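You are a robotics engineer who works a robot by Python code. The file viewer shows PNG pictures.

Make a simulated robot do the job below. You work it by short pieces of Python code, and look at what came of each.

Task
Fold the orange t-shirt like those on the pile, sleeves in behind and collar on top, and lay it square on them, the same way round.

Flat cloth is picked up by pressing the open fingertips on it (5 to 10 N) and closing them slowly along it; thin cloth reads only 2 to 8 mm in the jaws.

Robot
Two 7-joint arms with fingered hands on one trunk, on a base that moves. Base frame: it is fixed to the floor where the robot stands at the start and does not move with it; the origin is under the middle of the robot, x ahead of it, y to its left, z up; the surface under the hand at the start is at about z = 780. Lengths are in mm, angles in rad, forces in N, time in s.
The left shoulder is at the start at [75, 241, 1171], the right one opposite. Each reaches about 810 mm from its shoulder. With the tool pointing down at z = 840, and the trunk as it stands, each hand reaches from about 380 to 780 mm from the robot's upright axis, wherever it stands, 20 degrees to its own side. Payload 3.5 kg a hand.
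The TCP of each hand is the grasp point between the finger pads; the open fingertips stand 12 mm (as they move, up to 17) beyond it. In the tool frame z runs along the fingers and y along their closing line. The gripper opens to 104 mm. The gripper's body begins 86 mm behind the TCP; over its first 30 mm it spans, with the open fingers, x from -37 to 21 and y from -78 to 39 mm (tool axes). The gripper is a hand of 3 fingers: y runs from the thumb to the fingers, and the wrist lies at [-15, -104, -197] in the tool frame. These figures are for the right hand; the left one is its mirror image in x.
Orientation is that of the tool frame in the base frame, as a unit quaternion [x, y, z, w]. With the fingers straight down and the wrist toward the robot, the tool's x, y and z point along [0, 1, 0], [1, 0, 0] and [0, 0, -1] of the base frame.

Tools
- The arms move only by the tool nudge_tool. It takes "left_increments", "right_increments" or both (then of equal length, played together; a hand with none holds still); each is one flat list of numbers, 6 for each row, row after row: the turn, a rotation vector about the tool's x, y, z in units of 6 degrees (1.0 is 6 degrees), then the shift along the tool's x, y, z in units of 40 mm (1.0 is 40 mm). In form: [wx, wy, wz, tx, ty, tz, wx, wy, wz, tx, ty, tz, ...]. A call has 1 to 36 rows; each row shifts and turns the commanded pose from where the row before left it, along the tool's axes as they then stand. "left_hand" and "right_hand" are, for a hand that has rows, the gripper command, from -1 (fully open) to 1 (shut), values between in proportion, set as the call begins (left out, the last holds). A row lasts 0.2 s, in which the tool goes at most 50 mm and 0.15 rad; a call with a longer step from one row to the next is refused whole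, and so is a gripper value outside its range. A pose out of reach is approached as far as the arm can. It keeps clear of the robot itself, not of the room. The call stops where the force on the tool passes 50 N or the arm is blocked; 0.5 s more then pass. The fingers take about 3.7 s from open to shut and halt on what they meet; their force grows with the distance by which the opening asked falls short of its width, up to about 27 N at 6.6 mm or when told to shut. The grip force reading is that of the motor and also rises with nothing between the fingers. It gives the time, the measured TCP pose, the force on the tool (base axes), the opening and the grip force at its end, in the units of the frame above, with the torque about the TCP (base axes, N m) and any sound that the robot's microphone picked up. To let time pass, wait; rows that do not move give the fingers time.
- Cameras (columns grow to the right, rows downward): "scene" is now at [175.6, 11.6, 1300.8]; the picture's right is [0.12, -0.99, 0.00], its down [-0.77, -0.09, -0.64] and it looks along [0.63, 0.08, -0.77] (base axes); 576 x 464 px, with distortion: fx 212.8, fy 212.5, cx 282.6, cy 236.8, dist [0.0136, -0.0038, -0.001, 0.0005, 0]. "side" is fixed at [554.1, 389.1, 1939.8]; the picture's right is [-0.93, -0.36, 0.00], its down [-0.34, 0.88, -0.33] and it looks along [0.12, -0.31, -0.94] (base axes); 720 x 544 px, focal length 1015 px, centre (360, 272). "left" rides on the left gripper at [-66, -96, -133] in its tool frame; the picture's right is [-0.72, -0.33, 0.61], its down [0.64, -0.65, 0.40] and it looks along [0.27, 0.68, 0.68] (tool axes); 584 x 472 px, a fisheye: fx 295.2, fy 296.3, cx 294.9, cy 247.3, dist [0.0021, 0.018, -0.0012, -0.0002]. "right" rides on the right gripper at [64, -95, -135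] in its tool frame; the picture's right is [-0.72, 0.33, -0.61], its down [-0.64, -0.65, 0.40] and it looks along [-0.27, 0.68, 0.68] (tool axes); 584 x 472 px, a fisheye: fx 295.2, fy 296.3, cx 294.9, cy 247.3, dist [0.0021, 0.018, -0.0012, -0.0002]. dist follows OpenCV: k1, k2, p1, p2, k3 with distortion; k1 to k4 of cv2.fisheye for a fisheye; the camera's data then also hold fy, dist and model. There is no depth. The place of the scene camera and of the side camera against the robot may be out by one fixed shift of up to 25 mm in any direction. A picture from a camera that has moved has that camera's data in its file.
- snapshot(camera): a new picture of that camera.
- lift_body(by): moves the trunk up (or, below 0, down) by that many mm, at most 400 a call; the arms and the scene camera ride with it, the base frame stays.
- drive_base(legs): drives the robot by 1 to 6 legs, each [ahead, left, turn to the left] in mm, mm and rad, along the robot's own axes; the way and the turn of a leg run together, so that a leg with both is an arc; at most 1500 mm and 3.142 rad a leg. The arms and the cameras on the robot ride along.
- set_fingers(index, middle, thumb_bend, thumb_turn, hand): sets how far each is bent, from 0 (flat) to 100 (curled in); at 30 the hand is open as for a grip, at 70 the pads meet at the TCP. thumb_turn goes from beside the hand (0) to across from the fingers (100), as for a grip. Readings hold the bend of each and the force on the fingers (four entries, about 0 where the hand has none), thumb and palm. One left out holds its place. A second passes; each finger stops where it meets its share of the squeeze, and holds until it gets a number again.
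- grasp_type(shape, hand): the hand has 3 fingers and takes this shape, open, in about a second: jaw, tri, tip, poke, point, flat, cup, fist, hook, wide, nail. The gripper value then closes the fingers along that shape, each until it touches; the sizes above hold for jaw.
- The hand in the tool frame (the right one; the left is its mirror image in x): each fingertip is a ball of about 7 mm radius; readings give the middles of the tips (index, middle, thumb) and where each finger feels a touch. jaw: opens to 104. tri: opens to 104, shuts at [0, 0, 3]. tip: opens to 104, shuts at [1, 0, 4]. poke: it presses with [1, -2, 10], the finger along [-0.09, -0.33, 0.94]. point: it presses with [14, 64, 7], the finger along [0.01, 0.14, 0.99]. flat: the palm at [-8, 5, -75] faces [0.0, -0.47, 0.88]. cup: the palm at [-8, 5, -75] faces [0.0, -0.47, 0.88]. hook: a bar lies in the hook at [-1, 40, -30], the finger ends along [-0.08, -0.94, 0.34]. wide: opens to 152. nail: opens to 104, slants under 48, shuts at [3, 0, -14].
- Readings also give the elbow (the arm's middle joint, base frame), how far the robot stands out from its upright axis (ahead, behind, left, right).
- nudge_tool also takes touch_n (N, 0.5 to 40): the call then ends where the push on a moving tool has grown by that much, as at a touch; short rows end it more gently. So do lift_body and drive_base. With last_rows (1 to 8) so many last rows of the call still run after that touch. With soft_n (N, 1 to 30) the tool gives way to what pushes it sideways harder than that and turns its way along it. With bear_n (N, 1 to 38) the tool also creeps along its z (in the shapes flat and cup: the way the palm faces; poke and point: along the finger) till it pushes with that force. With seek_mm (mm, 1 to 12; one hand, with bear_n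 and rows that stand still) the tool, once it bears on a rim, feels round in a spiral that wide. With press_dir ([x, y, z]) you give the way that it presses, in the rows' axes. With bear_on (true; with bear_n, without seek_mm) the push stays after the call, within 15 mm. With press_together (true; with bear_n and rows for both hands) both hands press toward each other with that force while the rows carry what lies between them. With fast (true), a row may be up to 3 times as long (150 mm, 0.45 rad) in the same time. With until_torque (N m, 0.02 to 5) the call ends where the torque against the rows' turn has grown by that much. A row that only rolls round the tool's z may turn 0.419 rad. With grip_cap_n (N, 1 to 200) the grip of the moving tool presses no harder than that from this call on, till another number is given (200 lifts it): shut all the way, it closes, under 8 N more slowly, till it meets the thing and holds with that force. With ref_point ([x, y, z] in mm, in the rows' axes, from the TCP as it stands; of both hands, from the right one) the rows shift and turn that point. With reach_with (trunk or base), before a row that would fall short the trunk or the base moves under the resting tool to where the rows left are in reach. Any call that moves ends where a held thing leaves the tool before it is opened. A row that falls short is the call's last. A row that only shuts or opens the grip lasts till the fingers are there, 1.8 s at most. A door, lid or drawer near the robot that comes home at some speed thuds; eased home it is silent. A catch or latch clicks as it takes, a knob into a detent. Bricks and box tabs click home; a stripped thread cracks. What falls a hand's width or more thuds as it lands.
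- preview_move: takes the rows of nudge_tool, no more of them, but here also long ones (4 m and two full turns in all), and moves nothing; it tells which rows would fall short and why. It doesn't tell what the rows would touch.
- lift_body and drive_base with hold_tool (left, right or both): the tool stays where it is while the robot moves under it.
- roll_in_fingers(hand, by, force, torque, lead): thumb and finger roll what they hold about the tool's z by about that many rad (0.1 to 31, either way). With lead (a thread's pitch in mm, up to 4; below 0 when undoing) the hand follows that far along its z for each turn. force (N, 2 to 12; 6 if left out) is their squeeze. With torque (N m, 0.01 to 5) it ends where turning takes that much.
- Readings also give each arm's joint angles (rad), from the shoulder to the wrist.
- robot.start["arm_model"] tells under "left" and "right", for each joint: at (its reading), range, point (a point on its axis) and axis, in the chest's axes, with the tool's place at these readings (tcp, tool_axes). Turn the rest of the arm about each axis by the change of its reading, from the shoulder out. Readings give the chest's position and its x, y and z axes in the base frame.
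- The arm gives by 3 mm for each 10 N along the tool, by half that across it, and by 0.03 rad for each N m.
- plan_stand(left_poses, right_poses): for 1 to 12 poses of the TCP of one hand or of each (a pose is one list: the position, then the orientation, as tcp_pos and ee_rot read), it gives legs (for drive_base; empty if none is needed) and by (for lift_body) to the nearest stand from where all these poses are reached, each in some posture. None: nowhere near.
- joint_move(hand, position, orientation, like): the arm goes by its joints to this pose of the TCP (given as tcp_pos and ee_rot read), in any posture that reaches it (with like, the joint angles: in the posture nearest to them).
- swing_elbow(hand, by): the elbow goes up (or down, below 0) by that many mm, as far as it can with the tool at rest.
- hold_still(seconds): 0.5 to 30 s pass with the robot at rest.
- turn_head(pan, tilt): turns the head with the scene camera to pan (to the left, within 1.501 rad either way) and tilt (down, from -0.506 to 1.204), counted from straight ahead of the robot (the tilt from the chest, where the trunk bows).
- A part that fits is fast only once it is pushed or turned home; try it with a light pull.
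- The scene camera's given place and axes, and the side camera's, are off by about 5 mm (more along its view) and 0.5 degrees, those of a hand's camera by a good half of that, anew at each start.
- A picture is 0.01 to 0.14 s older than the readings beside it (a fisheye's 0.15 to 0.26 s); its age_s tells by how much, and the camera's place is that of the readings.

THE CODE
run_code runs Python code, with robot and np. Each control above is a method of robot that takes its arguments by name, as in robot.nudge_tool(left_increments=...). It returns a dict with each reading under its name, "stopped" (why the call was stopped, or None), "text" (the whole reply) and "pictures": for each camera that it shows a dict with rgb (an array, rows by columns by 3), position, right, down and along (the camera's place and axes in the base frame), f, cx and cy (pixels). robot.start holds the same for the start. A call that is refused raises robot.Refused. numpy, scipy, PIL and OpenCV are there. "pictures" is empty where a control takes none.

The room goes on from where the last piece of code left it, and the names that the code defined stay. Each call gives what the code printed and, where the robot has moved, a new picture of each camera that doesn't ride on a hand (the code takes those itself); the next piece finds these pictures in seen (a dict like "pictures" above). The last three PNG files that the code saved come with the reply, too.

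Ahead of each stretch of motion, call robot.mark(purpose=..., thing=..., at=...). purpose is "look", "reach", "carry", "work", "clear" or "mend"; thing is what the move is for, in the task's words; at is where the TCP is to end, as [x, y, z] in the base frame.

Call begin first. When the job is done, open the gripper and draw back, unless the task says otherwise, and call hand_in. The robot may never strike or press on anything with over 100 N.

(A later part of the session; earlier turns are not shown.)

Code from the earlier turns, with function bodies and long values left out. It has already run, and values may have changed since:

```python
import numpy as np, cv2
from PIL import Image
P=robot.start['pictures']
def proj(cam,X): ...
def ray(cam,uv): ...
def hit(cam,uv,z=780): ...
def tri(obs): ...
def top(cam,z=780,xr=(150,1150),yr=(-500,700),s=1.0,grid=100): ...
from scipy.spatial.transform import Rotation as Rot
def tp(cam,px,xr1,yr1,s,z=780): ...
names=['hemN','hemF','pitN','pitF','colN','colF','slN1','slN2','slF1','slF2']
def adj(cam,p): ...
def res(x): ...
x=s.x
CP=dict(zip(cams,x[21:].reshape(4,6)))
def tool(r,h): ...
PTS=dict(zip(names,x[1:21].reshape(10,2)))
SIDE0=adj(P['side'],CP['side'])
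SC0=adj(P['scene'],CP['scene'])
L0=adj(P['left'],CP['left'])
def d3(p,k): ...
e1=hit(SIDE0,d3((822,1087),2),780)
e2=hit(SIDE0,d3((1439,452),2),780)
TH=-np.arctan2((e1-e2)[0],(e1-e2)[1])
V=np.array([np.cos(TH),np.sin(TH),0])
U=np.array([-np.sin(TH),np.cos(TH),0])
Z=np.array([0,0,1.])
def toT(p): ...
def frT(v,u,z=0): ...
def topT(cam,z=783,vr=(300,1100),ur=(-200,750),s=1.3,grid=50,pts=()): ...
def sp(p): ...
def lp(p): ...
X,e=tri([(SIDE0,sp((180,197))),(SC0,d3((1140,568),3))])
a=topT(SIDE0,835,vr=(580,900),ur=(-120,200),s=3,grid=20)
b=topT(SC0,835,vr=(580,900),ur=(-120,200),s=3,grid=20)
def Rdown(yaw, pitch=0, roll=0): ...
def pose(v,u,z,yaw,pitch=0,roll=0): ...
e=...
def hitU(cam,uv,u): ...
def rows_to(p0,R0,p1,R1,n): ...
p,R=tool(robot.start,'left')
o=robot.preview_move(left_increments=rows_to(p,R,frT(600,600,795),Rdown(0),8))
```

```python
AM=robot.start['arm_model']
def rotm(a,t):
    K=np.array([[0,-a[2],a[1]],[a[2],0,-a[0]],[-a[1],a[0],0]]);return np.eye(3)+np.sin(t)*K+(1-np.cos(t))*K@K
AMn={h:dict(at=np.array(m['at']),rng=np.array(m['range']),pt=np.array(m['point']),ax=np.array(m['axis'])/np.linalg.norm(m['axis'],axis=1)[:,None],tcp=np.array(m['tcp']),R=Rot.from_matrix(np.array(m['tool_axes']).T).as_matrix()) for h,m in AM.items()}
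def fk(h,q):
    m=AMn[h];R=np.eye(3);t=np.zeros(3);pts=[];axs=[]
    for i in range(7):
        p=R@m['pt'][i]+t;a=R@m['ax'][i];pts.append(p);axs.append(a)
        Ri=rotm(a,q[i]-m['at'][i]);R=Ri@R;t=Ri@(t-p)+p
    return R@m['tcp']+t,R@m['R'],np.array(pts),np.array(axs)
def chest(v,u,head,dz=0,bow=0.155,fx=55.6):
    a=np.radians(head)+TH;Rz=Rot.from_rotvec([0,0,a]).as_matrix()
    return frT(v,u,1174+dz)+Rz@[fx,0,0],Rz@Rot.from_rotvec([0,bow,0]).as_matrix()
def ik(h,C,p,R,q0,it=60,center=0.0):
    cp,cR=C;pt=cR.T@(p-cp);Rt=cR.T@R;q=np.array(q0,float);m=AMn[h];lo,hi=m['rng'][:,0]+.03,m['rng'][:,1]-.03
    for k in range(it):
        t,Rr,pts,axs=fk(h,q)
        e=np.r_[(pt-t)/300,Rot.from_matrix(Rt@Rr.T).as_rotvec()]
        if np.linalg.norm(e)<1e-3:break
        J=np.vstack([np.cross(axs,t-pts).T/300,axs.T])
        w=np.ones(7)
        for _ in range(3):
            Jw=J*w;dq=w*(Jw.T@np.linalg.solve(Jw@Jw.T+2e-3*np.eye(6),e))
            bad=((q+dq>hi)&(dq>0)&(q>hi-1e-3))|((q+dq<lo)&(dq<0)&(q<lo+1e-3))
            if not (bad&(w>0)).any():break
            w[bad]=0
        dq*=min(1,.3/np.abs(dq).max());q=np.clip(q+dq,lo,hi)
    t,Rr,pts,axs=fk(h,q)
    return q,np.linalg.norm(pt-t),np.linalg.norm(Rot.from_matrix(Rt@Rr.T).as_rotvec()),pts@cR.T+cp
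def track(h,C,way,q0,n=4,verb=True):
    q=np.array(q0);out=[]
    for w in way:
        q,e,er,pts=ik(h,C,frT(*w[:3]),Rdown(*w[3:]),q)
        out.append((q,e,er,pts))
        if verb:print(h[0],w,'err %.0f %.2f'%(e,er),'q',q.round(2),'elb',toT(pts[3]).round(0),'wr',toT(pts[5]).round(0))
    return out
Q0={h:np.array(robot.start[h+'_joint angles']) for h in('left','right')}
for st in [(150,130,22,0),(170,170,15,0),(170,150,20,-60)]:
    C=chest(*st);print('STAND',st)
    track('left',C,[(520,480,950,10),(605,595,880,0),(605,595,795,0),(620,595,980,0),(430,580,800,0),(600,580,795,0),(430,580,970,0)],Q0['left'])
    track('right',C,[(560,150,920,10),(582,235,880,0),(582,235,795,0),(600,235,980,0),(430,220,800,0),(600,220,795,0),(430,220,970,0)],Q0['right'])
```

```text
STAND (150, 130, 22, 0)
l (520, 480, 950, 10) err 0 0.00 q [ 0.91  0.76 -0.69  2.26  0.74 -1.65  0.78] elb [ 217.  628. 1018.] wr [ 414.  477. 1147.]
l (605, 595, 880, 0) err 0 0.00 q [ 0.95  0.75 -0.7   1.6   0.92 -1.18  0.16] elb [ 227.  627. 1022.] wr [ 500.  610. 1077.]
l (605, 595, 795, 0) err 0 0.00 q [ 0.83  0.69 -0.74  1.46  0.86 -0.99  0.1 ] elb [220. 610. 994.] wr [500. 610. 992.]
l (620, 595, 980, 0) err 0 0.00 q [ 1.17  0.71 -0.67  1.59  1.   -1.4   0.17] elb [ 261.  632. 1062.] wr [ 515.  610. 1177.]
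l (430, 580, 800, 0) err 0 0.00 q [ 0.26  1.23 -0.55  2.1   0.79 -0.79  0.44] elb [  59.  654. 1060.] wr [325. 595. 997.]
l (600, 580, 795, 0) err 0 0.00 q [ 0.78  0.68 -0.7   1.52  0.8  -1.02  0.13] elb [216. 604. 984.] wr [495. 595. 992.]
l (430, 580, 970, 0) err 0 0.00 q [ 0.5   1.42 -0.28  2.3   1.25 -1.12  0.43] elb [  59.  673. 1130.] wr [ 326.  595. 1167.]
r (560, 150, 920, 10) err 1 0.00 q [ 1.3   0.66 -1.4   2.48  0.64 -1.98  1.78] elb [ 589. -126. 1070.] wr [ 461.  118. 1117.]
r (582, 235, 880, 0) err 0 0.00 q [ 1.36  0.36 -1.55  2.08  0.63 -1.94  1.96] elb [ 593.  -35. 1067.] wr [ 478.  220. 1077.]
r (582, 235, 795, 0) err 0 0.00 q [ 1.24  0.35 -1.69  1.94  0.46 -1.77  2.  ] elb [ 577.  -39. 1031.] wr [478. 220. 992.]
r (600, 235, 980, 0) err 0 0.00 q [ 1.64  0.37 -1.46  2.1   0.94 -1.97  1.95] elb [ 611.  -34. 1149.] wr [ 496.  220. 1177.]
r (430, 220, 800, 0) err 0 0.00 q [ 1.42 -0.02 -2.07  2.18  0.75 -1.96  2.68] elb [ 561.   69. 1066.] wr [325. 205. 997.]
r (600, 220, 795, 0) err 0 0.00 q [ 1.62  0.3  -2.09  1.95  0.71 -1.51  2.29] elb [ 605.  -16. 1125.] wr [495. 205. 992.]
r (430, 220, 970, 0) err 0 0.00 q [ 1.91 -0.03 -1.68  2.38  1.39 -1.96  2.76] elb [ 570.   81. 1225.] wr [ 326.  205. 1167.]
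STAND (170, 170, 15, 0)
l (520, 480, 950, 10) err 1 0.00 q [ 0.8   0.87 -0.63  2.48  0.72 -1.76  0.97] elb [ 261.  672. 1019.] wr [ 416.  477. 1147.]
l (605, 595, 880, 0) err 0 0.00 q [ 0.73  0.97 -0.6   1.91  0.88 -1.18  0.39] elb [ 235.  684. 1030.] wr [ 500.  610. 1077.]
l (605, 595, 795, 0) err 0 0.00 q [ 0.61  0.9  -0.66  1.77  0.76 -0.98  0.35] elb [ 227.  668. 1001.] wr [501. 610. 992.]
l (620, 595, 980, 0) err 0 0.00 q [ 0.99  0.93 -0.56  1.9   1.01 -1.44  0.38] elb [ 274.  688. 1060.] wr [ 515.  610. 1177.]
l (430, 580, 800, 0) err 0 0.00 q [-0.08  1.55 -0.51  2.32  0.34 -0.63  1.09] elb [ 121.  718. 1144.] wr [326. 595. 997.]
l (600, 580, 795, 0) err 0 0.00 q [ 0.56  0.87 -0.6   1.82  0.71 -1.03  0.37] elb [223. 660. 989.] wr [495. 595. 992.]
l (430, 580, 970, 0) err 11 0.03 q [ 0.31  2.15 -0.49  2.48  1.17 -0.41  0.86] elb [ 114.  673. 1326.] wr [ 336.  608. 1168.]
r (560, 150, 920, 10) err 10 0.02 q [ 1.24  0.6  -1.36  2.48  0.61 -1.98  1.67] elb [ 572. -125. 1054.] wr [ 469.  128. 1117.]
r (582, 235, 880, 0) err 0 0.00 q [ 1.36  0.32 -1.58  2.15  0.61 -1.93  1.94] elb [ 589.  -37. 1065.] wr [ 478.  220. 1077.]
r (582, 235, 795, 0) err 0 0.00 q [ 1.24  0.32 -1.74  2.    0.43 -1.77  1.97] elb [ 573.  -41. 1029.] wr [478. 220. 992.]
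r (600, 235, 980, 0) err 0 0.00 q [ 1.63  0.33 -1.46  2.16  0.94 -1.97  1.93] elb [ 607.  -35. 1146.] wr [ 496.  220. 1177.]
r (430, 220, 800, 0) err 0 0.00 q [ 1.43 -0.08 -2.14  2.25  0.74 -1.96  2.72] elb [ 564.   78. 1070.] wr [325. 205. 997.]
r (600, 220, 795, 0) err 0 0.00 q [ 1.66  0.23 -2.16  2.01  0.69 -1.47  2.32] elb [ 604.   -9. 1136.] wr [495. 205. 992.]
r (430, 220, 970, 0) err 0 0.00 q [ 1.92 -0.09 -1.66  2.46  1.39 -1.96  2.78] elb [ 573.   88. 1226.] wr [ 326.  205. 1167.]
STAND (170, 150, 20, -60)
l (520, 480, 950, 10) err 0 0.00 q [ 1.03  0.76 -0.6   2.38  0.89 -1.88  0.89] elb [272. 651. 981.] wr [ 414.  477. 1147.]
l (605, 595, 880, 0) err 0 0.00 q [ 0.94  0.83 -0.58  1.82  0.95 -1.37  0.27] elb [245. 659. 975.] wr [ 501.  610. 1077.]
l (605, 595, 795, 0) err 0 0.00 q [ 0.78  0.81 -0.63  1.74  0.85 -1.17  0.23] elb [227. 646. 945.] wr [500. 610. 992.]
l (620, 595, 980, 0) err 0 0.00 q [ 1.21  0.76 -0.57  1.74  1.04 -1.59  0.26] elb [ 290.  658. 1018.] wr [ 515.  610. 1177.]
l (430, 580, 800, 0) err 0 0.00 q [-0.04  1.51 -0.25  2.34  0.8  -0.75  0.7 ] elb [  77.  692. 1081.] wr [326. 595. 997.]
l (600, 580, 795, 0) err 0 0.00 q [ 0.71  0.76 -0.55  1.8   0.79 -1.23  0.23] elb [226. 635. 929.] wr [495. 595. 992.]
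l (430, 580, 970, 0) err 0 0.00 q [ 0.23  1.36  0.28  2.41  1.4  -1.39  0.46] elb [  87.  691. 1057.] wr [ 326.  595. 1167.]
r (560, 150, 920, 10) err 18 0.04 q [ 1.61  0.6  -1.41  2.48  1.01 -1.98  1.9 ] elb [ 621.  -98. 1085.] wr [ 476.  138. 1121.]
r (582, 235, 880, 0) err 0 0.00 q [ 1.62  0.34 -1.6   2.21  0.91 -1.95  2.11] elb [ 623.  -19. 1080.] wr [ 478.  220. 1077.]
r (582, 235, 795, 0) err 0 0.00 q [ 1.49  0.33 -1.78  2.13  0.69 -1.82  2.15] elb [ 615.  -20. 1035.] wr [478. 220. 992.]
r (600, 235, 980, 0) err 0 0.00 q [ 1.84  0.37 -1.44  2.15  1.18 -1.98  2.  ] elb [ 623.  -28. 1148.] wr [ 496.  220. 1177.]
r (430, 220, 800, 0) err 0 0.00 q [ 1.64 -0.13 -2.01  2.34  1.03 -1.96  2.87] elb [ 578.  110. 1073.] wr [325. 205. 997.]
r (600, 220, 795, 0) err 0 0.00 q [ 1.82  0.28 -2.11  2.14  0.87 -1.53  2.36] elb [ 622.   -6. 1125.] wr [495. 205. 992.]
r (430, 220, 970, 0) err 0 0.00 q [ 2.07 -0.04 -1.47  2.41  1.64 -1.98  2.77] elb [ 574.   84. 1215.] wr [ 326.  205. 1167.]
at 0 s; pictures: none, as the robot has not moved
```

```python
WL=[(520,480,900,5),(601,600,830,-4),(601,600,797,-4),(620,585,980,0),(520,572,890,0,12),(425,565,805,0,25),(600,565,830,0),(600,565,797,0),(440,565,965,0),(520,565,885,0,-10),(595,565,805,0,-20)]
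WR=[(560,150,900,5),(579,237,830,-4),(579,237,797,-4),(620,222,980,0),(520,208,890,0,12),(425,200,805,0,25),(600,200,830,0),(600,200,797,0),(440,200,965,0),(520,200,885,0,-10),(595,200,805,0,-20)]
for st in [(70,80,12,0),(70,110,8,0),(95,90,14,0)]:
    C=chest(*st);print('STAND',st)
    track('left',C,WL,Q0['left']);track('right',C,WR,Q0['right'])
```

```text
.  556. 1018.] wr [498. 622. 994.]
l (620, 585, 980, 0) err 0 0.00 q [ 1.22  0.8  -0.64  1.28  1.05 -1.32 -0.  ] elb [ 253.  574. 1084.] wr [ 515.  600. 1177.]
l (520, 572, 890, 0, 12) err 0 0.00 q [ 0.49  1.21 -0.44  1.84  1.   -0.75  0.29] elb [  98.  616. 1068.] wr [ 377.  587. 1061.]
l (425, 565, 805, 0, 25) err 0 0.00 q [-0.45  1.14  0.07  1.95  0.28 -0.18  0.77] elb [  -9.  590. 1052.] wr [247. 580. 940.]
l (600, 565, 830, 0) err 0 0.00 q [ 0.97  0.85 -0.81  1.32  1.03 -0.94  0.09] elb [ 216.  574. 1038.] wr [ 496.  580. 1027.]
l (600, 565, 797, 0) err 0 0.00 q [ 0.93  0.81 -0.82  1.25  1.02 -0.86  0.05] elb [ 218.  566. 1026.] wr [495. 580. 994.]
l (440, 565, 965, 0) err 0 0.00 q [ 0.75  1.56 -0.62  2.06  1.34 -0.94  0.36] elb [  61.  632. 1168.] wr [ 335.  580. 1162.]
l (520, 565, 885, 0, -10) err 0 0.00 q [ 0.91  1.02 -0.66  1.62  1.1  -1.28  0.17] elb [ 175.  601. 1059.] wr [ 451.  580. 1097.]
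l (595, 565, 805, 0, -20) err 0 0.00 q [ 1.16  0.58 -0.81  0.86  0.99 -1.26 -0.12] elb [ 291.  525. 1047.] wr [ 564.  580. 1026.]
r (560, 150, 900, 5) err 0 0.00 q [ 1.2   0.29 -1.25  1.92  0.46 -1.82  1.41] elb [ 461. -146. 1029.] wr [ 457.  126. 1097.]
r (579, 237, 830, -4) err 0 0.00 q [ 1.16 -0.04 -1.34  1.38  0.31 -1.67  1.52] elb [ 437.  -48. 1015.] wr [ 474.  229. 1027.]
r (579, 237, 797, -4) err 0 0.00 q [ 1.11 -0.05 -1.37  1.31  0.28 -1.59  1.54] elb [ 428.  -47. 1003.] wr [474. 229. 994.]
r (620, 222, 980, 0) err 0 0.00 q [ 1.41  0.01 -1.14  1.45  0.51 -1.82  1.3 ] elb [ 473.  -56. 1089.] wr [ 516.  207. 1177.]
r (520, 208, 890, 0, 12) err 0 0.00 q [ 1.18  0.06 -1.46  1.85  0.18 -1.97  1.64] elb [ 447.  -75. 1017.] wr [ 377.  193. 1061.]
r (425, 200, 805, 0, 25) err 0 0.00 q [ 0.64 -0.   -1.58  1.82 -0.63 -1.96  1.52] elb [324. -82. 904.] wr [247. 185. 940.]
r (600, 200, 830, 0) err 0 0.00 q [ 0.93  0.01 -1.02  1.49  0.06 -1.66  1.18] elb [407. -73. 966.] wr [ 496.  185. 1027.]
r (600, 200, 797, 0) err 0 0.00 q [ 0.89  0.01 -1.05  1.42  0.03 -1.57  1.21] elb [398. -75. 957.] wr [496. 185. 994.]
r (440, 200, 965, 0) err 0 0.00 q [ 1.67  0.01 -1.56  2.04  0.98 -1.97  2.11] elb [ 484.  -53. 1156.] wr [ 336.  185. 1162.]
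r (520, 200, 885, 0, -10) err 0 0.00 q [ 1.56  0.14 -1.63  1.73  0.94 -1.62  1.81] elb [ 488.  -92. 1119.] wr [ 451.  185. 1097.]
r (595, 200, 805, 0, -20) err 0 0.00 q [ 1.44  0.08 -1.64  1.19  1.04 -1.33  1.41] elb [ 477.  -75. 1084.] wr [ 564.  185. 1026.]
STAND (70, 110, 8, 0)
l (520, 480, 900, 5) err 0 0.00 q [ 0.65  1.03 -0.53  2.11  0.76 -1.33  0.7 ] elb [ 178.  621. 1035.] wr [ 415.  486. 1097.]
l (601, 600, 830, -4) err 0 0.00 q [ 0.82  0.91 -0.6   1.35  1.07 -0.97 -0.06] elb [ 218.  604. 1029.] wr [ 498.  622. 1027.]
l (601, 600, 797, -4) err 0 0.00 q [ 0.78  0.87 -0.61  1.28  1.06 -0.9  -0.1 ] elb [ 220.  596. 1017.] wr [498. 622. 994.]
l (620, 585, 980, 0) err 0 0.00 q [ 1.12  0.91 -0.58  1.46  1.04 -1.34  0.13] elb [ 254.  609. 1078.] wr [ 515.  600. 1177.]
l (520, 572, 890, 0, 12) err 0 0.00 q [ 0.3   1.35 -0.37  1.98  0.87 -0.67  0.56] elb [ 108.  653. 1101.] wr [ 377.  587. 1061.]
l (425, 565, 805, 0, 25) err 0 0.00 q [-0.72  1.22  0.17  2.06 -0.55 -0.28  1.66] elb [  14.  633. 1086.] wr [247. 580. 940.]
l (600, 565, 830, 0) err 0 0.00 q [ 0.86  0.95 -0.75  1.49  0.96 -0.95  0.24] elb [ 217.  609. 1038.] wr [ 495.  580. 1027.]
l (600, 565, 797, 0) err 0 0.00 q [ 0.82  0.91 -0.77  1.42  0.94 -0.87  0.22] elb [ 218.  602. 1026.] wr [495. 580. 994.]
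l (440, 565, 965, 0) err 0 0.00 q [ 0.61  1.77 -0.6   2.2   1.31 -0.77  0.55] elb [  72.  655. 1220.] wr [ 335.  580. 1162.]
l (520, 565, 885, 0, -10) err 0 0.00 q [ 0.73  1.08 -0.51  1.77  1.06 -1.31  0.28] elb [ 179.  630. 1055.] wr [ 451.  580. 1097.]
l (595, 565, 805, 0, -20) err 0 0.00 q [ 1.01  0.68 -0.69  1.1   0.93 -1.33  0.02] elb [ 285.  561. 1028.] wr [ 564.  580. 1026.]
r (560, 150, 900, 5) err 0 0.00 q [ 1.2   0.3  -1.25  1.93  0.47 -1.78  1.36] elb [ 444. -145. 1029.] wr [ 457.  126. 1097.]
r (579, 237, 830, -4) err 0 0.00 q [ 1.15 -0.03 -1.35  1.42  0.31 -1.65  1.49] elb [ 426.  -46. 1012.] wr [ 474.  229. 1027.]
r (579, 237, 797, -4) err 0 0.00 q [ 1.11 -0.03 -1.39  1.35  0.28 -1.57  1.51] elb [ 418.  -45. 1001.] wr [474. 229. 994.]
r (620, 222, 980, 0) err 0 0.00 q [ 1.41  0.01 -1.15  1.48  0.53 -1.8   1.27] elb [ 462.  -53. 1088.] wr [ 516.  207. 1177.]
r (520, 208, 890, 0, 12) err 0 0.00 q [ 1.18  0.08 -1.46  1.9   0.18 -1.94  1.6 ] elb [ 435.  -77. 1015.] wr [ 377.  193. 1061.]
r (425, 200, 805, 0, 25) err 0 0.00 q [ 0.7   0.04 -1.66  1.89 -0.56 -1.97  1.57] elb [330. -81. 911.] wr [247. 185. 940.]
r (600, 200, 830, 0) err 0 0.00 q [ 0.99  0.05 -1.12  1.51  0.16 -1.63  1.22] elb [407. -76. 977.] wr [ 495.  185. 1027.]
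r (600, 200, 797, 0) err 0 0.00 q [ 0.95  0.05 -1.15  1.45  0.13 -1.54  1.24] elb [399. -76. 967.] wr [496. 185. 994.]
r (440, 200, 965, 0) err 0 0.00 q [ 1.68  0.04 -1.57  2.09  0.98 -1.95  2.08] elb [ 475.  -58. 1158.] wr [ 336.  185. 1162.]
r (520, 200, 885, 0, -10) err 0 0.00 q [ 1.57  0.15 -1.64  1.76  0.93 -1.6   1.77] elb [ 476.  -93. 1121.] wr [ 451.  185. 1097.]
r (595, 200, 805, 0, -20) err 0 0.00 q [ 1.45  0.07 -1.65  1.2   1.05 -1.31  1.37] elb [ 465.  -70. 1085.] wr [ 564.  185. 1026.]
STAND (95, 90, 14, 0)
l (520, 480, 900, 5) err 0 0.00 q [ 0.72  0.96 -0.58  2.07  0.78 -1.34  0.61] elb [ 170.  601. 1026.] wr [ 415.  486. 1097.]
l (601, 600, 830, -4) err 0 0.00 q [ 0.9   0.81 -0.65  1.28  1.08 -0.99 -0.15] elb [ 221.  583. 1025.] wr [ 498.  622. 1027.]
l (601, 600, 797, -4) err 0 0.00 q [ 0.87  0.78 -0.66  1.21  1.08 -0.92 -0.2 ] elb [ 223.  575. 1014.] wr [498. 622. 994.]
l (620, 585, 980, 0) err 0 0.00 q [ 1.19  0.81 -0.64  1.4   1.05 -1.34  0.06] elb [ 254.  592. 1078.] wr [ 515.  600. 1177.]
l (520, 572, 890, 0, 12) err 0 0.00 q [ 0.46  1.22 -0.45  1.93  0.95 -0.75  0.35] elb [ 100.  627. 1070.] wr [ 377.  587. 1061.]
l (425, 565, 805, 0, 25) err 0 0.00 q [-0.5   1.13  0.08  2.01  0.17 -0.19  0.85] elb [  -8.  595. 1054.] wr [247. 580. 940.]
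l (600, 565, 830, 0) err 0 0.00 q [ 0.93  0.86 -0.81  1.43  0.99 -0.96  0.15] elb [ 216.  590. 1034.] wr [ 495.  580. 1027.]
l (600, 565, 797, 0) err 0 0.00 q [ 0.89  0.83 -0.83  1.37  0.97 -0.88  0.13] elb [ 217.  583. 1022.] wr [495. 580. 994.]
l (440, 565, 965, 0) err 0 0.00 q [ 0.72  1.58 -0.61  2.14  1.32 -0.93  0.41] elb [  63.  641. 1173.] wr [ 335.  580. 1162.]
l (520, 565, 885, 0, -10) err 0 0.00 q [ 0.87  1.02 -0.65  1.72  1.08 -1.3   0.22] elb [ 177.  613. 1055.] wr [ 451.  580. 1097.]
l (595, 565, 805, 0, -20) err 0 0.00 q [ 1.1   0.61 -0.8   1.03  0.97 -1.3  -0.04] elb [ 286.  547. 1035.] wr [ 564.  580. 1026.]
r (560, 150, 900, 5) err 0 0.00 q [ 1.16  0.36 -1.25  2.06  0.45 -1.9   1.48] elb [ 490. -142. 1022.] wr [ 457.  126. 1097.]
r (579, 237, 830, -4) err 0 0.00 q [ 1.12  0.04 -1.35  1.55  0.3  -1.76  1.59] elb [ 467.  -50. 1004.] wr [ 474.  229. 1027.]
r (579, 237, 797, -4) err 0 0.00 q [ 1.08  0.04 -1.39  1.48  0.26 -1.69  1.61] elb [459. -50. 992.] wr [474. 229. 994.]
r (620, 222, 980, 0) err 0 0.00 q [ 1.37  0.08 -1.13  1.63  0.52 -1.93  1.37] elb [ 506.  -55. 1078.] wr [ 516.  207. 1177.]
r (520, 208, 890, 0, 12) err 0 0.00 q [ 1.43  0.09 -1.7   1.97  0.47 -1.98  1.99] elb [ 506.  -55. 1078.] wr [ 377.  193. 1061.]
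r (425, 200, 805, 0, 25) err 7 0.03 q [ 1.55 -0.37 -2.33  1.9   0.72 -1.98  2.75] elb [ 453.   64. 1104.] wr [257. 182. 943.]
r (600, 200, 830, 0) err 0 0.00 q [ 1.82  0.06 -2.17  1.66  0.95 -1.22  2.11] elb [ 519.  -46. 1183.] wr [ 496.  185. 1027.]
r (600, 200, 797, 0) err 0 0.00 q [ 1.75  0.03 -2.21  1.59  0.9  -1.19  2.14] elb [ 517.  -40. 1160.] wr [496. 185. 994.]
r (440, 200, 965, 0) err 0 0.00 q [ 2.08 -0.03 -1.83  2.14  1.29 -1.64  2.42] elb [ 494.  -21. 1268.] wr [ 336.  185. 1162.]
r (520, 200, 885, 0, -10) err 0 0.00 q [ 1.9   0.12 -1.99  1.87  1.18 -1.36  2.1 ] elb [ 520.  -62. 1211.] wr [ 451.  185. 1097.]
r (595, 200, 805, 0, -20) err 0 0.00 q [ 1.7   0.12 -2.03  1.4   1.29 -1.11  1.67] elb [ 522.  -63. 1149.] wr [ 564.  185. 1026.]
at 0 s; pictures: none, as the robot has not moved
```

```python
from scipy.interpolate import PchipInterpolator, CubicSpline
cur=robot.start
def show(r,hands=('left','right')):
    print('t',r.get('clock'),'stopped',r.get('stopped'))
    for h in hands:
        if h+'_tcp_pos' not in r: continue
        p,R=tool(r,h)
        print(' ',h,toT(p).round(1),'ypr',np.round(ypr(R),1),'F',r.get(h+'_wrist_force'),'w',r.get(h+'_width'),'gf',r.get(h+'_finger_force'),'elb',toT(r[h+'_elbow']).round(0),'q',np.round(r[h+'_joint angles'],2))
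def ypr(R):
    M=Rdown(0).T@R
    a=Rot.from_matrix(M).as_euler('ZXY',degrees=True)
    return np.array([-a[0],-a[1],a[2]])
print(ypr(Rdown(20,10,5)))
def now(h):
    p,R=tool(cur,h);return np.r_[toT(p),ypr(R)]
def upd(r):
    global cur
    cur={**cur,**r};return r
def full(w): return np.array(list(w)+[0]*(6-len(w)),float)
def path(ways,n,ease=0.25,start=None):
    # ways: {hand:[waypoints]}; smooth common timing; returns {hand: array of n poses}
    W={h:np.array([now(h) if start is None else start[h]]+[full(a) for a in w]) for h,w in ways.items()}
    d=np.max([np.maximum(np.linalg.norm(np.diff(w[:,:3],axis=0),axis=1),4*np.linalg.norm(np.diff(w[:,3:],axis=0),axis=1)) for w in W.values()],axis=0)+1e-3
    s=np.r_[0,np.cumsum(d)]/d.sum()
    t=(np.arange(n)+.5)/n;vel=np.minimum(1,np.minimum(t,1-t)/ease+0.15) if ease else np.ones(n)
    tt=np.cumsum(vel)/vel.sum()
    return {h:PchipInterpolator(s,w)(np.clip(tt,0,1)) for h,w in W.items()}
def rows(h,poses):
    p,R=tool(cur,h);out=[]
    for w in poses:
        pn=frT(*w[:3]);Rn=Rdown(*w[3:])
        out+=list(Rot.from_matrix(R.T@Rn).as_rotvec()/np.radians(6))+list(R.T@(pn-p)/40);R,p=Rn,pn
    return [float(a) for a in out]
def incs(pp): return {h+'_increments':rows(h,w) for h,w in pp.items()}
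def prev(pp):
    k=incs(pp)
    for h,v in k.items():
        a=np.array(v).reshape(-1,6);print(h,'max step',(np.linalg.norm(a[:,3:],axis=1).max()*40).round(1),'mm',(np.linalg.norm(a[:,:3],axis=1).max()*6).round(1),'deg')
    print(robot.preview_move(**k)['text'].split('\n')[0])
def go(pp,**kw):
    r=upd(robot.nudge_tool(**incs(pp),**kw));show(r);return r
def leg(v,u,head):
    x0,y0,h0=cur['robot x, y, heading'];d=frT(v,u)[:2]-[x0,y0];th=np.radians(head)+TH-h0
    c,s=np.cos(h0),np.sin(h0);d=np.array([c*d[0]+s*d[1],-s*d[0]+c*d[1]])
    if abs(th)>1e-4:
        A=np.array([[np.sin(th),-(1-np.cos(th))],[1-np.cos(th),np.sin(th)]])/th;d=np.linalg.solve(A,d)
    return [float(d[0]),float(d[1]),float(th)]
def base():
    x0,y0,h0=cur['robot x, y, heading'];return np.r_[toT([x0,y0]),np.degrees(h0-TH)].round(1)
def side(p=None): return adj(p if p is not None else robot.snapshot(camera='side')['pictures']['side'],CP['side'])
O=(toT(PTS['colN'])+toT(PTS['colF']))/2;E=(toT(PTS['hemN'])+toT(PTS['hemF']))/2-O;print(np.linalg.norm(E));E/=np.linalg.norm(E);N=np.array([E[1],-E[0]])
gR=O+52*E-90*N;gL=O+416*E-90*N;print(gR,gL)
robot.mark(purpose='reach',thing='orange t-shirt',at=[float(a) for a in frT(*gR,797)])
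L=leg(55,80,10);print(L)
r=upd(robot.drive_base(legs=[L]));show(r);print(base());print(r['text'])
```

```text
[20. 10.  5.]
445.9931117485281
[578.57388439 236.96362267] [601.5125039  600.24012856]
[76.38648639800215, 57.646727422424206, -0.2646433911779177]
t 1.5 stopped None
  left [451.6 365.7 982.1] ypr [ 9.8 -0.   0. ] F [-0.2, -0.1, 0.2] w 103.7 gf 0.0 elb [ 218.  562. 1030.] q [ 0.92  0.82 -0.61  2.42  0.77 -1.87  1.  ]
  right [528.6  12.4 922.6] ypr [ 9.8 -0.   0. ] F [-0.1, 0.0, 0.7] w 103.7 gf 0.1 elb [ 408. -291. 1048.] q [ 1.14  0.73 -1.13  2.3   0.61 -1.72  1.28]
[54.5 76.2 10. ]
clock: 1.5
left_tcp_pos: [563.2, 142.9, 982.1]
left_ee_rot: [0.793, 0.609, 0.0, 0.0]
left_wrist_force: [-0.2, -0.1, 0.2]
left_moment: [0.02, -0.02, 0.02]
left_width: 103.7
left_finger_force: 0.0
left_shape: jaw
left_bend: [30.0, 30.0, 30.0, 97.0]
left_finger forces: [0.0, 0.0, 0.1, 0.0, 0.1, 0.0]
left_fingertips: [[-5.4, 57.8, 3.1], [10.9, 59.1, 4.0], [-0.4, -59.6, 1.8]]
left_joint angles: [0.92, 0.82, -0.606, 2.419, 0.77, -1.874, 1.005]
left_elbow: [433.0, 419.0, 1030.0]
right_tcp_pos: [485.2, -210.1, 922.6]
right_ee_rot: [0.793, 0.609, 0.0, 0.0]
right_wrist_force: [-0.1, 0.0, 0.7]
right_moment: [0.01, 0.03, 0.01]
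right_width: 103.7
right_finger_force: 0.1
right_shape: jaw
right_bend: [30.0, 30.0, 30.0, 97.0]
right_finger forces: [0.0, 0.0, 0.0, 0.0, 0.0, 0.0]
right_fingertips: [[5.7, 58.1, 2.5], [-11.4, 58.8, 4.0], [0.2, -58.9, 1.5]]
right_joint angles: [1.145, 0.731, -1.134, 2.297, 0.614, -1.717, 1.281]
right_elbow: [249.0, -435.0, 1048.0]
trunk travel left (down, up): [-268.0, 486.0]
robot x, y, heading: [81.4, 46.4, -0.258]
stands out: [530.0, 240.0, 520.0, 490.0]
chest position: [136.9, 32.5, 1174.1]
chest axes: [[0.9547, -0.2541, -0.1547], [0.2572, 0.9664, 0.0], [0.1495, -0.0398, 0.988]]
head pan, tilt: [0.124, 0.881]
at 2 s; pictures: scene, side
```

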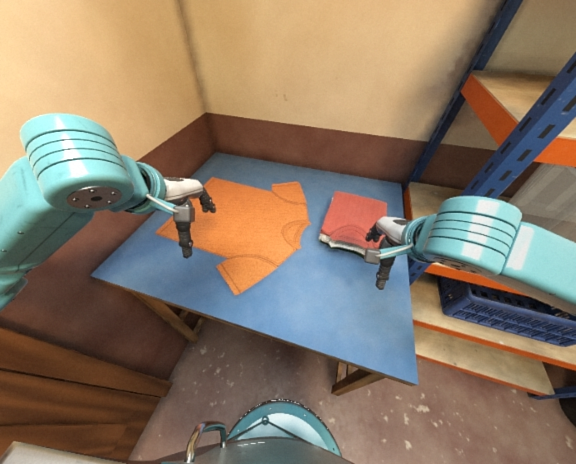

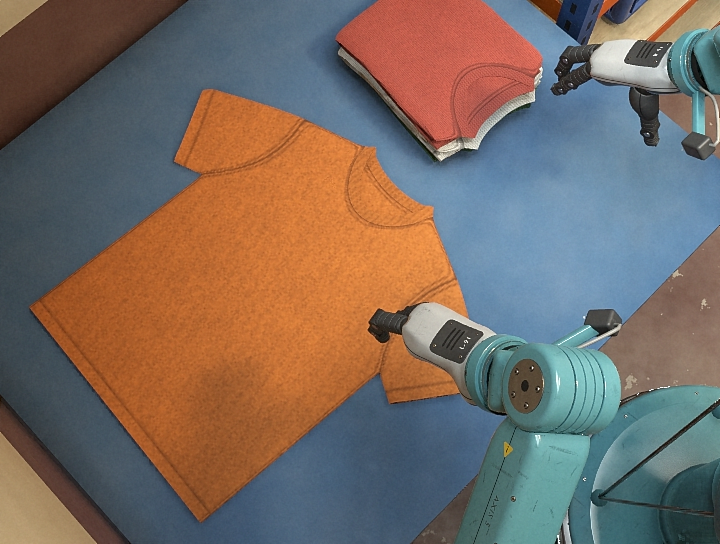

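```python
pp=path({'left':[(560,530,890,2),(gL[0],gL[1],818,-3.6)],'right':[(562,160,875,2),(gR[0],gR[1],818,-3.6)]},14)
prev(pp)
o=robot.preview_move(**incs(pp))
if 'every row is in reach' in o['text']:
    r=go(pp,left_hand=0.13,right_hand=0.13)
    print(r['left_fingertips'],r['right_fingertips'],r['chest position'],r['stands out'],r['pictures'].keys())
def hands(name='hands.png',k=1.5):
    a=robot.snapshot(camera='left')['pictures']['left'];b=robot.snapshot(camera='right')['pictures']['right']
    im=np.hstack([a['rgb'],b['rgb']]);Image.fromarray(im).resize((int(im.shape[1]*k),int(im.shape[0]*k)),Image.LANCZOS).save(name);return a,b
HL,HR=hands()
```

```text
left_increments max step 28.9 mm 1.4 deg
right_increments max step 25.3 mm 1.4 deg
every row is in reach
t 4.8 stopped None
  left [601.7 600.3 818.3] ypr [-3.4 -0.1  0.2] F [-0.3, -0.2, 0.5] w 44.9 gf 0.2 elb [ 227.  556. 1027.] q [ 0.93  0.78 -0.6   1.08  1.1  -0.96 -0.26]
  right [578.  236.7 818.5] ypr [-3.5  0.1  0.1] F [0.1, 0.0, 0.3] w 45.6 gf 0.0 elb [ 420.  -47. 1031.] q [ 1.23 -0.09 -1.44  1.24  0.39 -1.54  1.55]
[[-6.3, 29.9, 4.1], [11.3, 30.5, 3.9], [0.9, -30.9, 3.1]] [[6.1, 30.2, 3.7], [-11.5, 29.5, 4.3], [0.0, -30.5, 3.0]] [136.9, 32.7, 1174.3] [700.0, 240.0, 520.0, 300.0] dict_keys([])
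at 5 s; pictures: scene, side, hands.png
```

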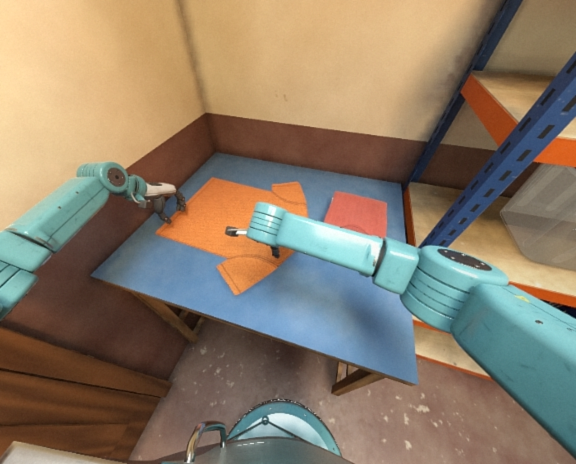

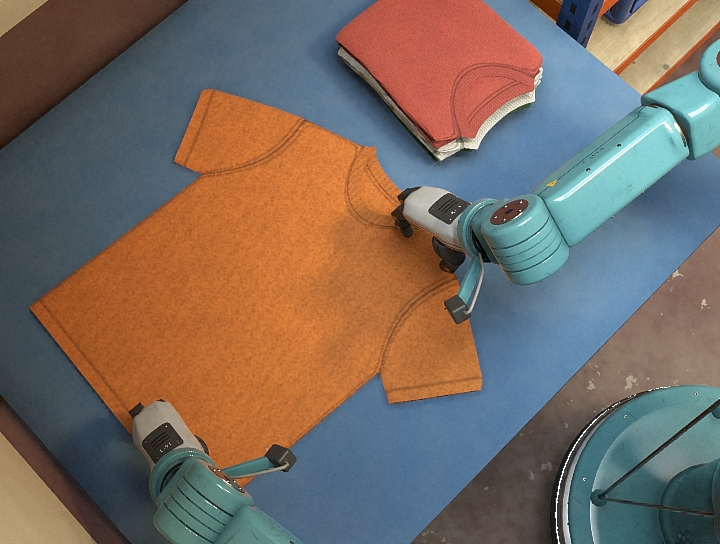

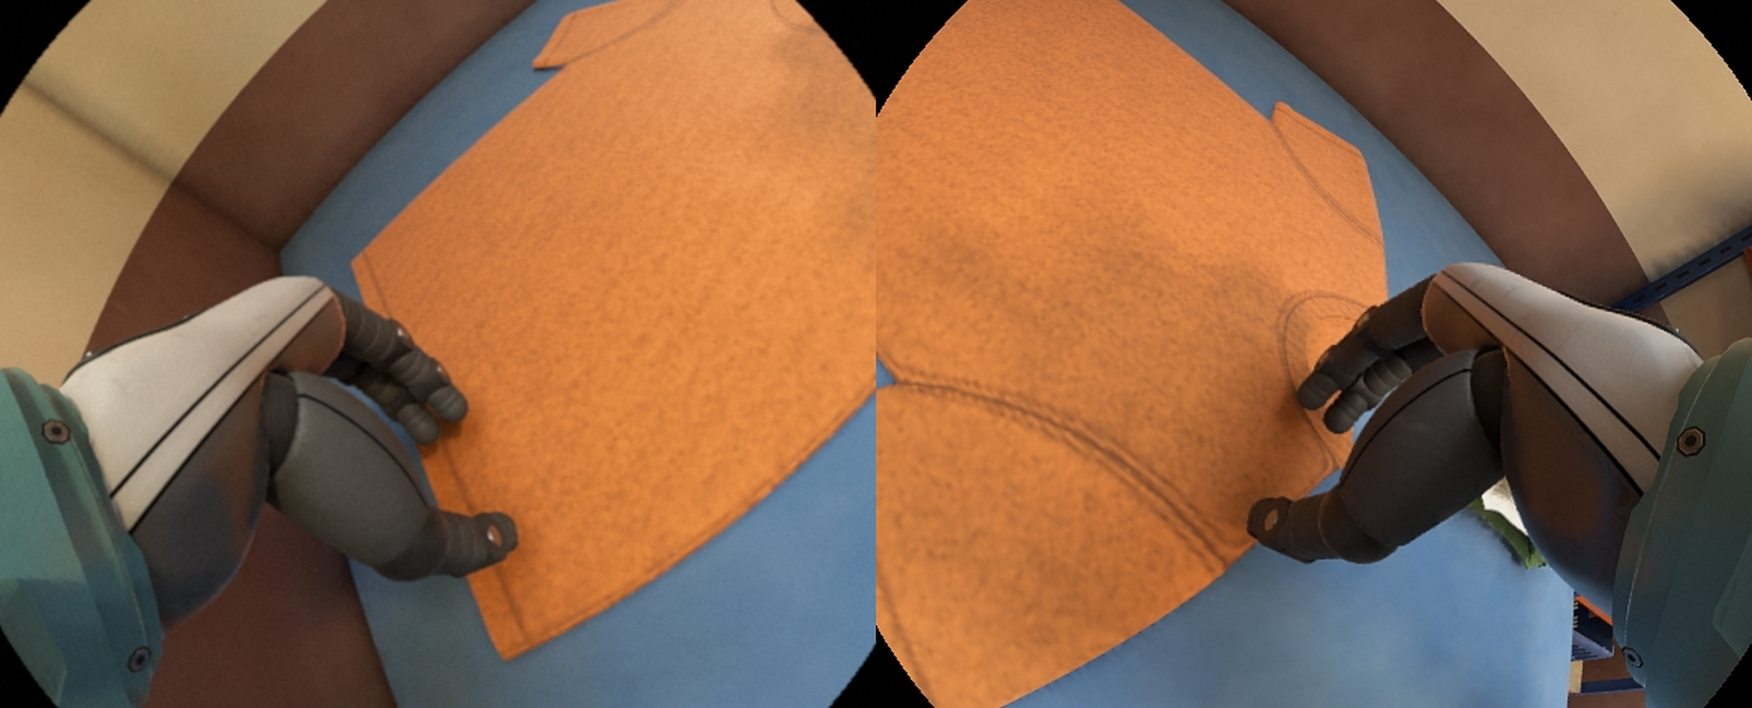

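```python
def tips(h):
    p,R=tool(cur,h);return [toT(p+R@np.array(t)) for t in cur[h+'_fingertips']]
ol=[toT(PTS[n]) for n in names]
a=topT(HL,784,vr=(480,720),ur=(460,700),s=3,grid=20,pts=tips('left')+ol)
b=topT(HR,784,vr=(460,700),ur=(160,400),s=3,grid=20,pts=tips('right')+ol)
Image.fromarray(np.hstack([a,b])).save('chk.png')
```

```text
at 5 s; pictures: chk.png
```

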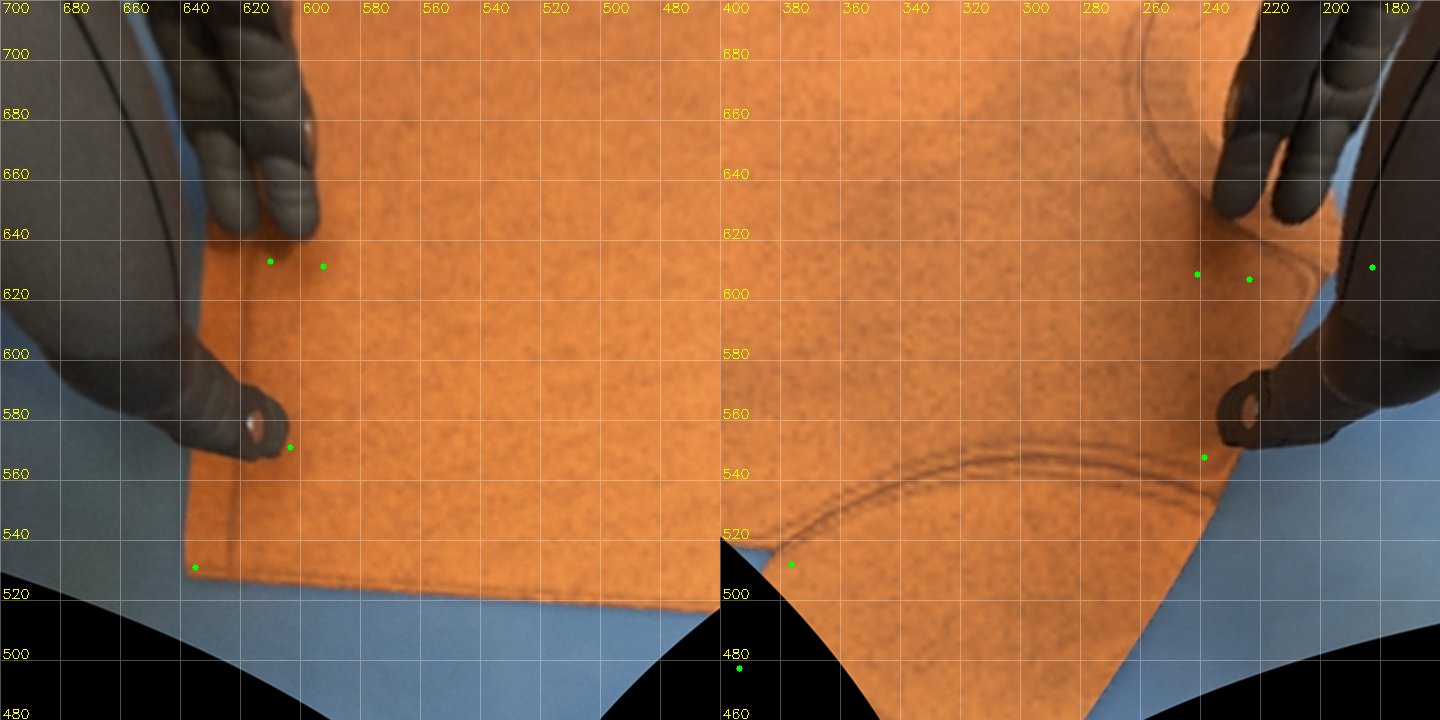

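```python
pp=path({'left':[(gL[0],gL[1],800,-3.6)],'right':[(gR[0]+1,gR[1]+6,800,-3.6)]},4)
r=go(pp)
Z6=[0.0]*6
r=upd(robot.nudge_tool(left_increments=Z6*5,right_increments=Z6*5,bear_n=7));show(r)
print(r['left_finger forces'],r['right_finger forces'])
```

```text
t 6.1 stopped None
  left [601.7 600.5 799.8] ypr [-3.8  0.1 -0.3] F [-0.2, -0.1, 0.5] w 44.9 gf 0.1 elb [ 230.  550. 1022.] q [ 0.92  0.76 -0.6   1.02  1.12 -0.92 -0.32]
  right [579.8 243.6 800. ] ypr [-3.4  0.1  0.1] F [-0.4, 0.5, 0.7] w 45.6 gf 0.1 elb [ 418.  -37. 1034.] q [ 1.24 -0.12 -1.51  1.16  0.43 -1.47  1.58]
t 7.7 stopped None
  left [602.4 600.3 793.2] ypr [-3.7  0.4 -0.2] F [-0.9, 1.0, 6.7] w 45.2 gf 0.1 elb [ 231.  547. 1019.] q [ 0.92  0.74 -0.6   0.99  1.12 -0.9  -0.34]
  right [579.8 243.8 793.6] ypr [-3.5  0.3  0.2] F [0.3, 0.1, 8.2] w 44.2 gf 0.1 elb [ 416.  -35. 1031.] q [ 1.23 -0.13 -1.52  1.13  0.42 -1.45  1.58]
[0.0, 0.0, 0.1, 0.1, 0.0, 0.0] [0.1, 0.0, 0.1, 0.0, 0.0, 0.0]
at 8 s; pictures: scene, side
```

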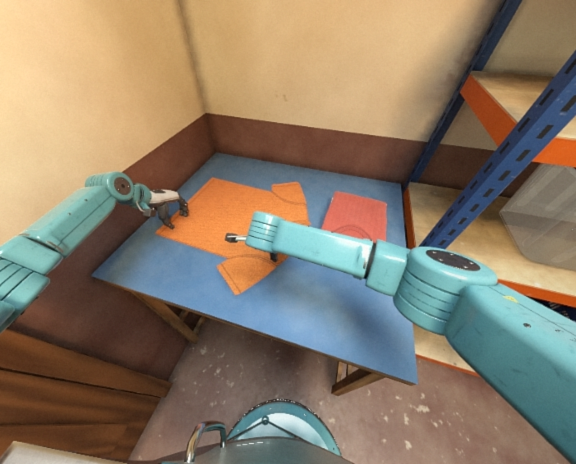

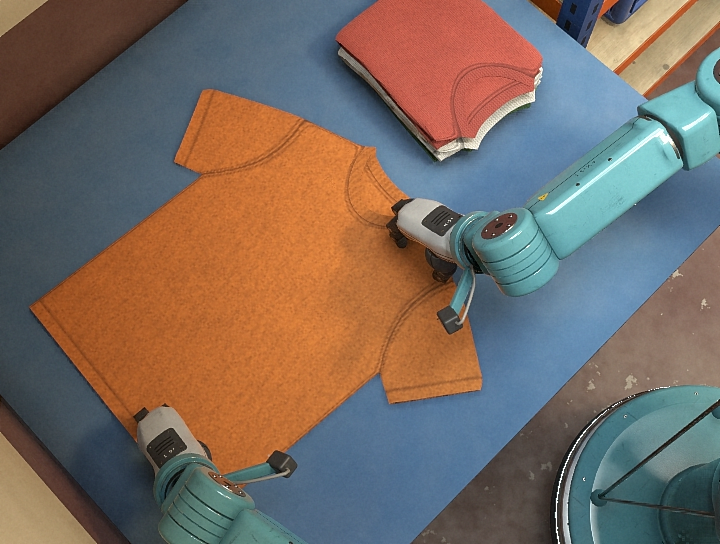

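```python
r=upd(robot.nudge_tool(left_increments=Z6*10,right_increments=Z6*10,bear_n=7,left_hand=1,right_hand=1));show(r)
print(r['left_finger forces'],r['right_finger forces'],r['left_fingertips'],r['right_fingertips'])
HL,HR=hands()
```

```text
t 11.9 stopped None
  left [602.1 600.7 793.1] ypr [-3.7  0.3 -0.2] F [0.0, 1.0, 6.4] w 0.0 gf 26.8 elb [ 231.  547. 1019.] q [ 0.92  0.74 -0.6   0.99  1.12 -0.9  -0.34]
  right [579.  243.6 794.2] ypr [-3.4  0.2  0.3] F [0.4, 1.8, 8.0] w 0.0 gf 26.6 elb [ 415.  -36. 1031.] q [ 1.23 -0.13 -1.51  1.14  0.42 -1.45  1.58]
[0.0, 0.0, 0.0, 0.0, 0.0, 0.1] [0.0, 0.1, 0.0, 0.0, 0.1, 0.0] [[-8.2, 6.2, 3.5], [10.2, 4.2, 4.4], [-1.0, -6.9, 2.7]] [[6.3, 3.1, 4.2], [-9.8, 4.0, 3.9], [0.0, -11.9, 4.3]]
at 12 s; pictures: scene, side, hands.png
```

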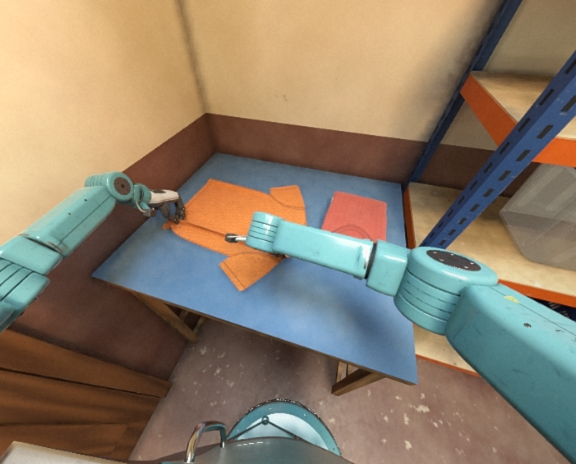

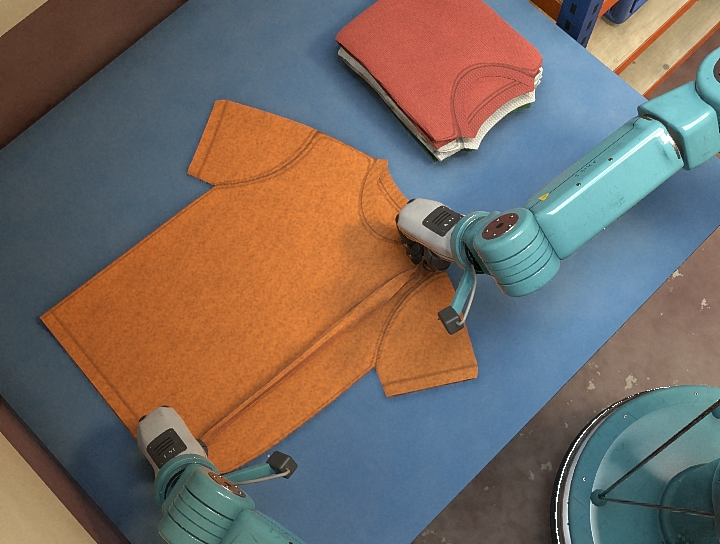

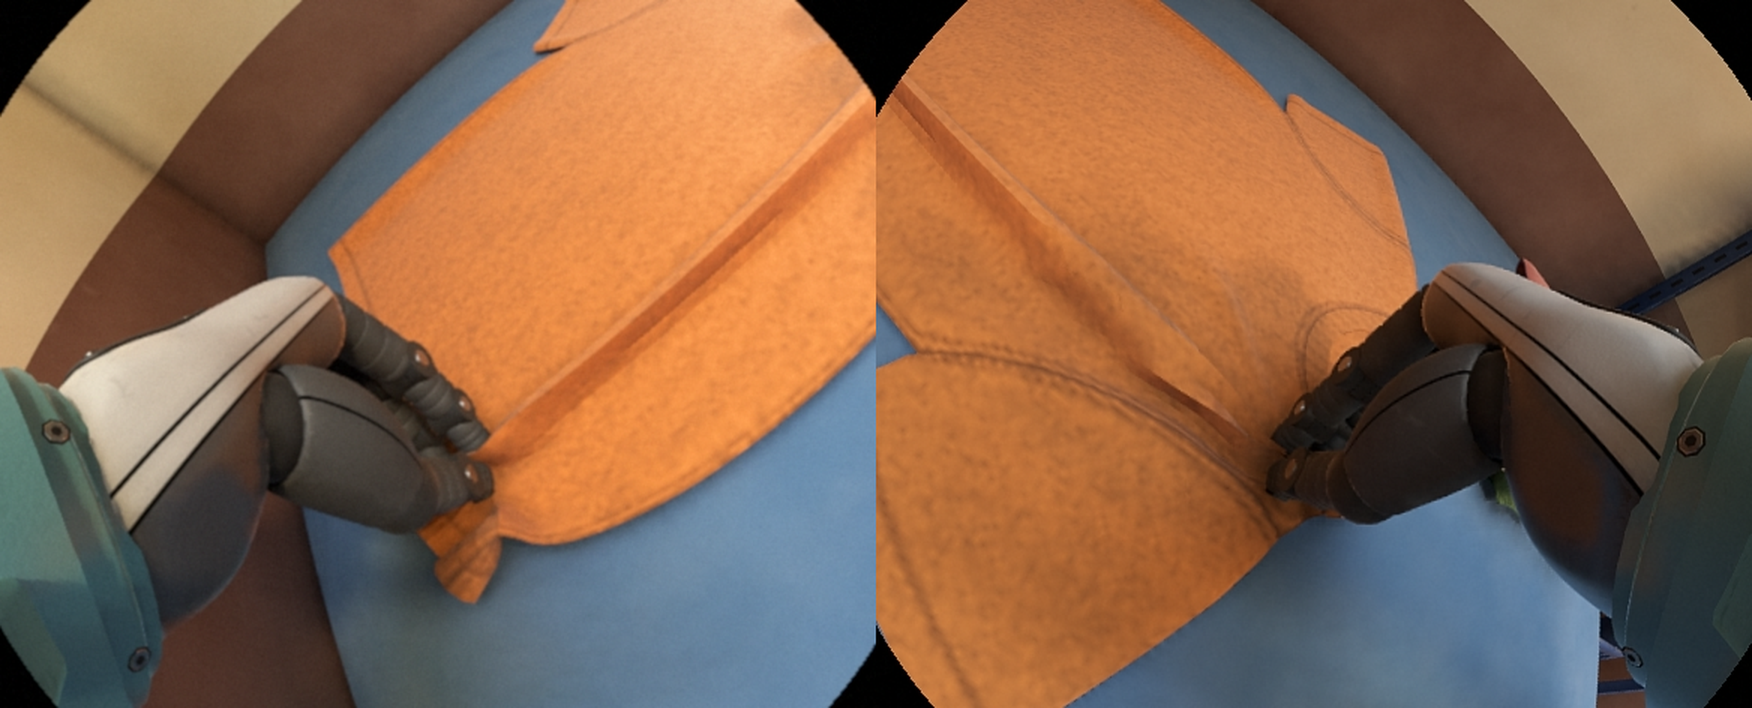

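```python
robot.mark(purpose='work',thing='orange t-shirt: fold the near sleeve in behind',at=[float(a) for a in frT(415,213,803)])
pp=path({'left':[(608,596,860,-3.6),(625,585,968,-3.6)],'right':[(585,239,860,-3.6),(602,227.5,968,-3.6)]},14)
prev(pp)
r=go(pp)
HL,HR=hands()
```

```text
left_increments max step 15.5 mm 0.1 deg
right_increments max step 15.5 mm 0.1 deg
every row is in reach
t 15.2 stopped None
  left [624.7 585.  964. ] ypr [-3.6 -0.1  0.2] F [0.0, -0.2, -0.6] w 0.0 gf 27.3 elb [ 257.  562. 1081.] q [ 1.21  0.79 -0.6   1.18  1.07 -1.28 -0.14]
  right [603.7 228.7 964.5] ypr [-3.9 -0.2 -0.4] F [0.0, 0.3, 0.0] w 0.0 gf 27.3 elb [ 459.  -55. 1155.] q [ 1.67 -0.04 -1.52  1.32  0.86 -1.62  1.57]
at 16 s; pictures: scene, side, hands.png
```

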